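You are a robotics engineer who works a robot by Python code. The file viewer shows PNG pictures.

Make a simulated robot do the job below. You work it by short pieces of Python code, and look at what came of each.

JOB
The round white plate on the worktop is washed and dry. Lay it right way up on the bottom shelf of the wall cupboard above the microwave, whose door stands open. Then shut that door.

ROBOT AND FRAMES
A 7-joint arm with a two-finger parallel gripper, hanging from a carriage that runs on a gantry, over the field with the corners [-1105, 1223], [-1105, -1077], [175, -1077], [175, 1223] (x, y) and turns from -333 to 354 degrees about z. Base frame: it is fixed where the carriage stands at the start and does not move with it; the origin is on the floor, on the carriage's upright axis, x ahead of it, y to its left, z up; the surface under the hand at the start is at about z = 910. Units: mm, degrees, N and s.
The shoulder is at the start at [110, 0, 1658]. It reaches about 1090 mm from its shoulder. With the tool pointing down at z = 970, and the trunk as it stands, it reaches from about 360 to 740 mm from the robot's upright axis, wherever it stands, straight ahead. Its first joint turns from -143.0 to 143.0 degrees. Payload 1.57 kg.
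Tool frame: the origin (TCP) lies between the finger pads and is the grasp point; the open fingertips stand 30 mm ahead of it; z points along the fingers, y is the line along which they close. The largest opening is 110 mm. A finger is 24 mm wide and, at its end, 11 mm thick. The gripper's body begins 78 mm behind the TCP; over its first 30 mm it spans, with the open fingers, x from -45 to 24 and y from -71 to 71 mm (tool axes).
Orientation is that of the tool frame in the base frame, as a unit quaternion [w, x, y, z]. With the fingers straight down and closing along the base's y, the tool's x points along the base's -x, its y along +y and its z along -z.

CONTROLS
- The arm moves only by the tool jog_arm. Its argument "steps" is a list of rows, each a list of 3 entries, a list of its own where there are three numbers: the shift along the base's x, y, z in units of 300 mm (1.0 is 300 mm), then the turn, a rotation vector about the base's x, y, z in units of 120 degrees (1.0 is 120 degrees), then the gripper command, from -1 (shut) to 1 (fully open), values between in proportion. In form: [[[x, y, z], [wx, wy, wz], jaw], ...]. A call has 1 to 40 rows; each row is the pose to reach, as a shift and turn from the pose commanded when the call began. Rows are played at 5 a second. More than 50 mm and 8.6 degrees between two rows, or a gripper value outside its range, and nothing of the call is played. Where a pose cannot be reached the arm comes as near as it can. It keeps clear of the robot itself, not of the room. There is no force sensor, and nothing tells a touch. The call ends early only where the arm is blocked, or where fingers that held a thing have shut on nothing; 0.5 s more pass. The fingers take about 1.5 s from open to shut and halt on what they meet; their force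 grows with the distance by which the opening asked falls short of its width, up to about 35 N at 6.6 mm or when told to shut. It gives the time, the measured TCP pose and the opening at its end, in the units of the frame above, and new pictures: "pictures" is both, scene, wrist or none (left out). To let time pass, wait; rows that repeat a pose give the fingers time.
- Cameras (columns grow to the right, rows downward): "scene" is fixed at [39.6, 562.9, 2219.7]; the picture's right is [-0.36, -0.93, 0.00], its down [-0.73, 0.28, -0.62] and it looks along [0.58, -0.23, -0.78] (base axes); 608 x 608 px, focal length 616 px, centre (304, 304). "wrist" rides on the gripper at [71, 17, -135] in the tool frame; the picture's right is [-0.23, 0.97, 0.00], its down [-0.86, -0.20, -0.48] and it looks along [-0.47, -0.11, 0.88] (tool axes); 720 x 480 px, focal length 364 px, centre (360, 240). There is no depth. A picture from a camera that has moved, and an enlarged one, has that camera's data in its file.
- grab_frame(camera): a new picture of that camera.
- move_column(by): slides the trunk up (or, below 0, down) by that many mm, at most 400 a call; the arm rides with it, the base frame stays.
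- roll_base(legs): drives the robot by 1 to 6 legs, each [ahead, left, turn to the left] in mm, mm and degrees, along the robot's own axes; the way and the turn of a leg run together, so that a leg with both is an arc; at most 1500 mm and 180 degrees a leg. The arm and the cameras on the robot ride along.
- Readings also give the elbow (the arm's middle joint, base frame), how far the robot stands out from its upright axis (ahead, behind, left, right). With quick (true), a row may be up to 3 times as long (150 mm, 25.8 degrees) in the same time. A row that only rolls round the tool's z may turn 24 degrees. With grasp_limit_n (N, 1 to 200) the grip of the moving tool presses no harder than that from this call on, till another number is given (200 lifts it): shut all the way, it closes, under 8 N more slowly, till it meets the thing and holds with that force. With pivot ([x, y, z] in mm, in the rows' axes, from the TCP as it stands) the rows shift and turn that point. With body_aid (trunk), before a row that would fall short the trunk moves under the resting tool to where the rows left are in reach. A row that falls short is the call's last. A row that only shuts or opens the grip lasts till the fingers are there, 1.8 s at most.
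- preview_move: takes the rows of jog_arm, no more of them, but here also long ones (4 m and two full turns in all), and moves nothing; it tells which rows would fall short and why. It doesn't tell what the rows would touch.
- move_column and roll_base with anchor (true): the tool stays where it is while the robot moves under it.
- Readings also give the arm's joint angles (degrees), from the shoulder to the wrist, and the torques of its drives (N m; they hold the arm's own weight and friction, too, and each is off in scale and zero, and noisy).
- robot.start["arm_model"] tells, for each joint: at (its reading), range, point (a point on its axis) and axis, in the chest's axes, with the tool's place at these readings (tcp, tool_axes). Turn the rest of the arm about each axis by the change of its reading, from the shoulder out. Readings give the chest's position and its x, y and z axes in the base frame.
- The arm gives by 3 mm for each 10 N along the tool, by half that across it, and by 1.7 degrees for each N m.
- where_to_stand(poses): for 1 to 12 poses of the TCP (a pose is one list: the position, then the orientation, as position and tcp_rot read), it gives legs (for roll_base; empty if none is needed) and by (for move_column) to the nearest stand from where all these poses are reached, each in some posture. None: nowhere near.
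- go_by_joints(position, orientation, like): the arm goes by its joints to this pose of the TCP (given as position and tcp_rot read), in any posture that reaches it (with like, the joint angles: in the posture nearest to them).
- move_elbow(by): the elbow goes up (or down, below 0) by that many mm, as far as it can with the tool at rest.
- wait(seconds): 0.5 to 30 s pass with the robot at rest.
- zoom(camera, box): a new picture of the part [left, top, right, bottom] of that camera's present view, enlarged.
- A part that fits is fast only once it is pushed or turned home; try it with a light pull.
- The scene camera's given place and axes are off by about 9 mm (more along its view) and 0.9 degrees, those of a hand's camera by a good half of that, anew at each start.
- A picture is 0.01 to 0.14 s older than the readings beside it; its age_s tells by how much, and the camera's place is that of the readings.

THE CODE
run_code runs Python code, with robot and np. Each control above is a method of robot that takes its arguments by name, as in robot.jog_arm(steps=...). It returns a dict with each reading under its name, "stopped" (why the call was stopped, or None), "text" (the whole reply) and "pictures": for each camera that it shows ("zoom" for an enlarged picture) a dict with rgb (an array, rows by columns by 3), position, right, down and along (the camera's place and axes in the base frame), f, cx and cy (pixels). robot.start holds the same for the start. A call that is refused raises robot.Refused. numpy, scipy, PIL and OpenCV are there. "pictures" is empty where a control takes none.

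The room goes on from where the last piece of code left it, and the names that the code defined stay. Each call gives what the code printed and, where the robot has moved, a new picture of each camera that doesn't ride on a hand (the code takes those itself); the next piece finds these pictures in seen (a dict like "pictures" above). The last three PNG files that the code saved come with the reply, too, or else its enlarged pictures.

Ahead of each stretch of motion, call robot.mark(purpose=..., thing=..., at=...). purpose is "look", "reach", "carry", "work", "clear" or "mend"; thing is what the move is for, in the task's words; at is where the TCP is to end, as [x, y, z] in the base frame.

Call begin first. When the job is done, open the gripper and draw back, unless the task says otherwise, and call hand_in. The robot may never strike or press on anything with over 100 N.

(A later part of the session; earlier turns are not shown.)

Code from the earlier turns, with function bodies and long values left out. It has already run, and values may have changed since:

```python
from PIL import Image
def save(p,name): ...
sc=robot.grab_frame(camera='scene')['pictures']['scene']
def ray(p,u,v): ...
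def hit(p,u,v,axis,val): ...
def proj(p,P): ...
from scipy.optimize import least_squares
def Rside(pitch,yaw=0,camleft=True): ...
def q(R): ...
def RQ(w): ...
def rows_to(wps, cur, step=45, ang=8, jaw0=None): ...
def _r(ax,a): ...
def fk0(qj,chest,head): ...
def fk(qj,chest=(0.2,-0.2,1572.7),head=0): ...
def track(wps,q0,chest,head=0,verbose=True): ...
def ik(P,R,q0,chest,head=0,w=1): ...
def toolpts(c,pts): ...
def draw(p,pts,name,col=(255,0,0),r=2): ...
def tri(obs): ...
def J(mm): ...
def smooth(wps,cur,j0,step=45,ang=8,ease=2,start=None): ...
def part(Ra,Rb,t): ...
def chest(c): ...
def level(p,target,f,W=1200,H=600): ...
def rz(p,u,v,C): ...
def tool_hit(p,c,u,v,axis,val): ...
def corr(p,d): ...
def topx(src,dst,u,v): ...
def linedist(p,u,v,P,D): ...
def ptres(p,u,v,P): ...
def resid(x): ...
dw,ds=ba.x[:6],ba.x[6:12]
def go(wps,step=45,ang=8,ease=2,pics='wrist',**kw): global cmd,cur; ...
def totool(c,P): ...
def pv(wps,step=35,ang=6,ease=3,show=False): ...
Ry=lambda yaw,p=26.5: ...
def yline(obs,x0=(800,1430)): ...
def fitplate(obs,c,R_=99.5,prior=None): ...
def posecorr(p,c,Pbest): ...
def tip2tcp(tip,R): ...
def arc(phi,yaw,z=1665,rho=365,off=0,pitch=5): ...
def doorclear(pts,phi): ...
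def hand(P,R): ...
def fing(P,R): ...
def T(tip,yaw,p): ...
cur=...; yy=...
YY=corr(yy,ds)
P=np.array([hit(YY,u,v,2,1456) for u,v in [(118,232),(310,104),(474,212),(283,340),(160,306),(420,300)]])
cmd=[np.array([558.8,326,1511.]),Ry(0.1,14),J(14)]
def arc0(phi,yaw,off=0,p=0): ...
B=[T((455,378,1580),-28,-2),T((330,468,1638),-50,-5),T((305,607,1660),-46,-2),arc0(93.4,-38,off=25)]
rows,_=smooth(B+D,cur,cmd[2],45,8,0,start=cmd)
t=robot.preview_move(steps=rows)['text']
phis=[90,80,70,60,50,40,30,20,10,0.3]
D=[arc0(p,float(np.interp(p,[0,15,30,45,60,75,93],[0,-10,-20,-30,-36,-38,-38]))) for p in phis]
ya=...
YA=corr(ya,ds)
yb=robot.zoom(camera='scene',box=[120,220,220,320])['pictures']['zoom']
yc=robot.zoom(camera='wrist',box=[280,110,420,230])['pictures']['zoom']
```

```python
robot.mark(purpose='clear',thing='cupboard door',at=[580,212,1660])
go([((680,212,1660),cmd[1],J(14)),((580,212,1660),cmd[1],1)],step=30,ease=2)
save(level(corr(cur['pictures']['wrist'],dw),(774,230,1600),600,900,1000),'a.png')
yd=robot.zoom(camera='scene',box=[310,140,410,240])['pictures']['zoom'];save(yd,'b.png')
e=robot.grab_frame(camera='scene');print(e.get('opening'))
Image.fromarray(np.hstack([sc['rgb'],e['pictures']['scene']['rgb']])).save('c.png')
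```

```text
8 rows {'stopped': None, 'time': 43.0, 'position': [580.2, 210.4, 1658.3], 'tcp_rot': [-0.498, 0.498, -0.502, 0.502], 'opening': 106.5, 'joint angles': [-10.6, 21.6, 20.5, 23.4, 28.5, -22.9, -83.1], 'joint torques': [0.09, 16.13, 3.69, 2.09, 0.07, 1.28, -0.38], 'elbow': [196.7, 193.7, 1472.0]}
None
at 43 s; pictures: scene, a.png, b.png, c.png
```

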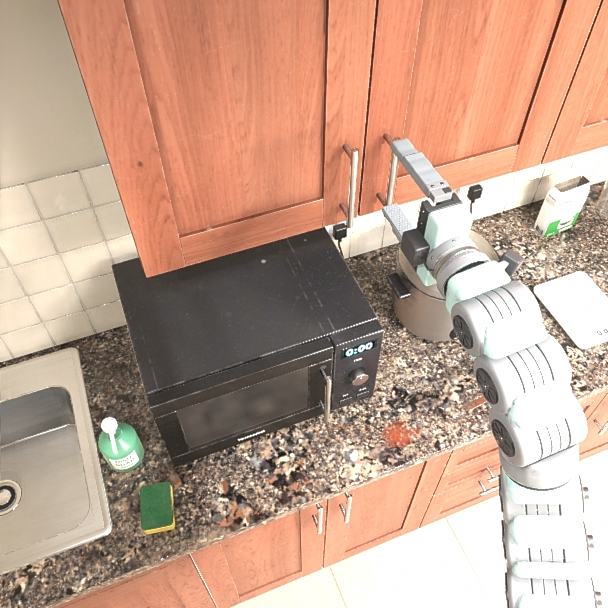

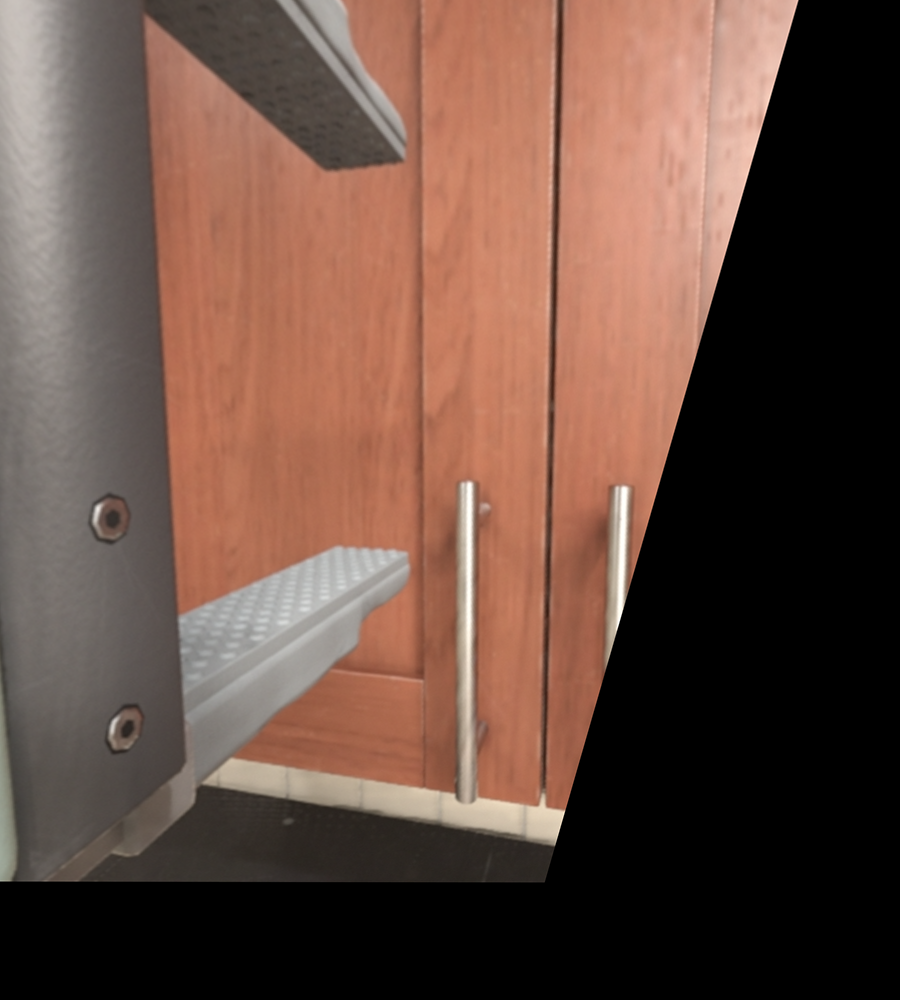

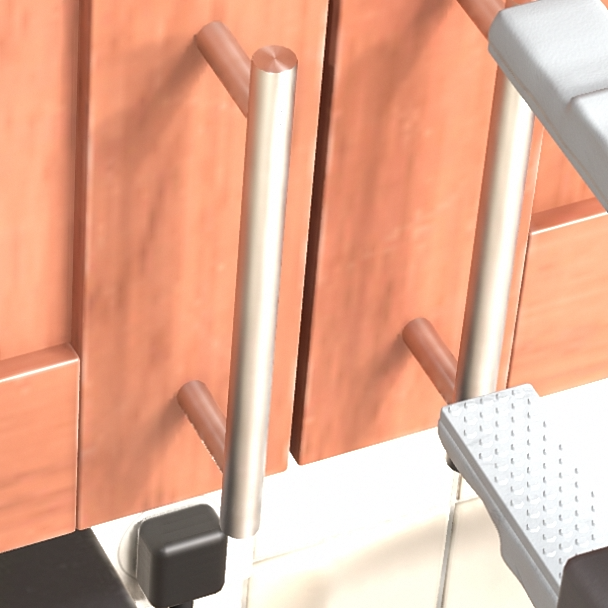

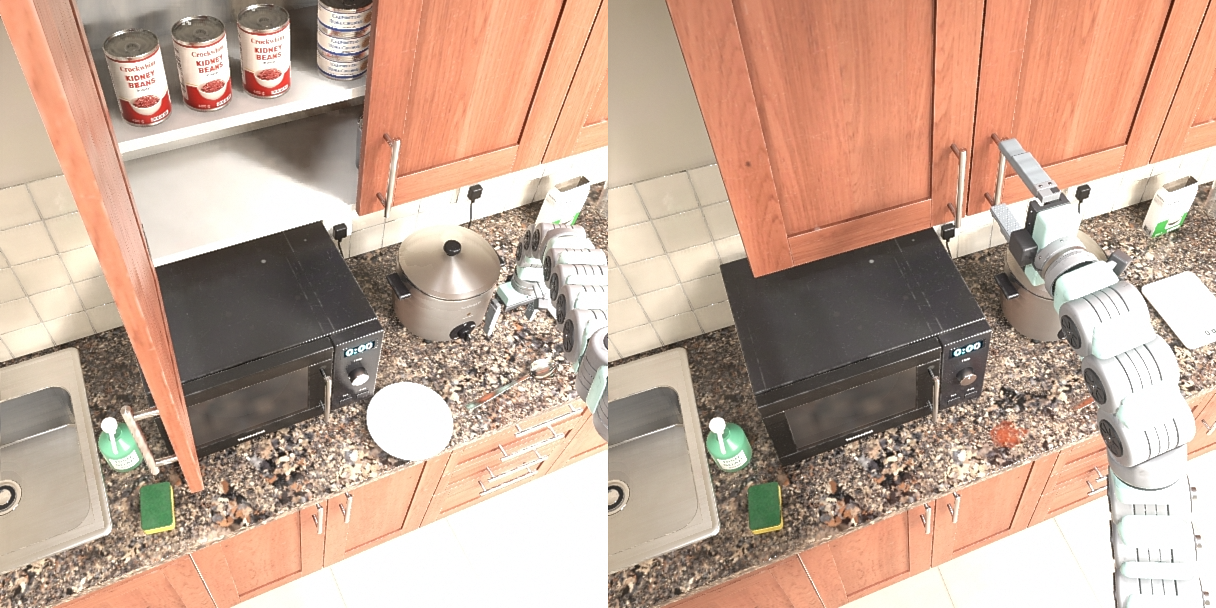

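Request:
hand_in()

```text
Handed in.
```

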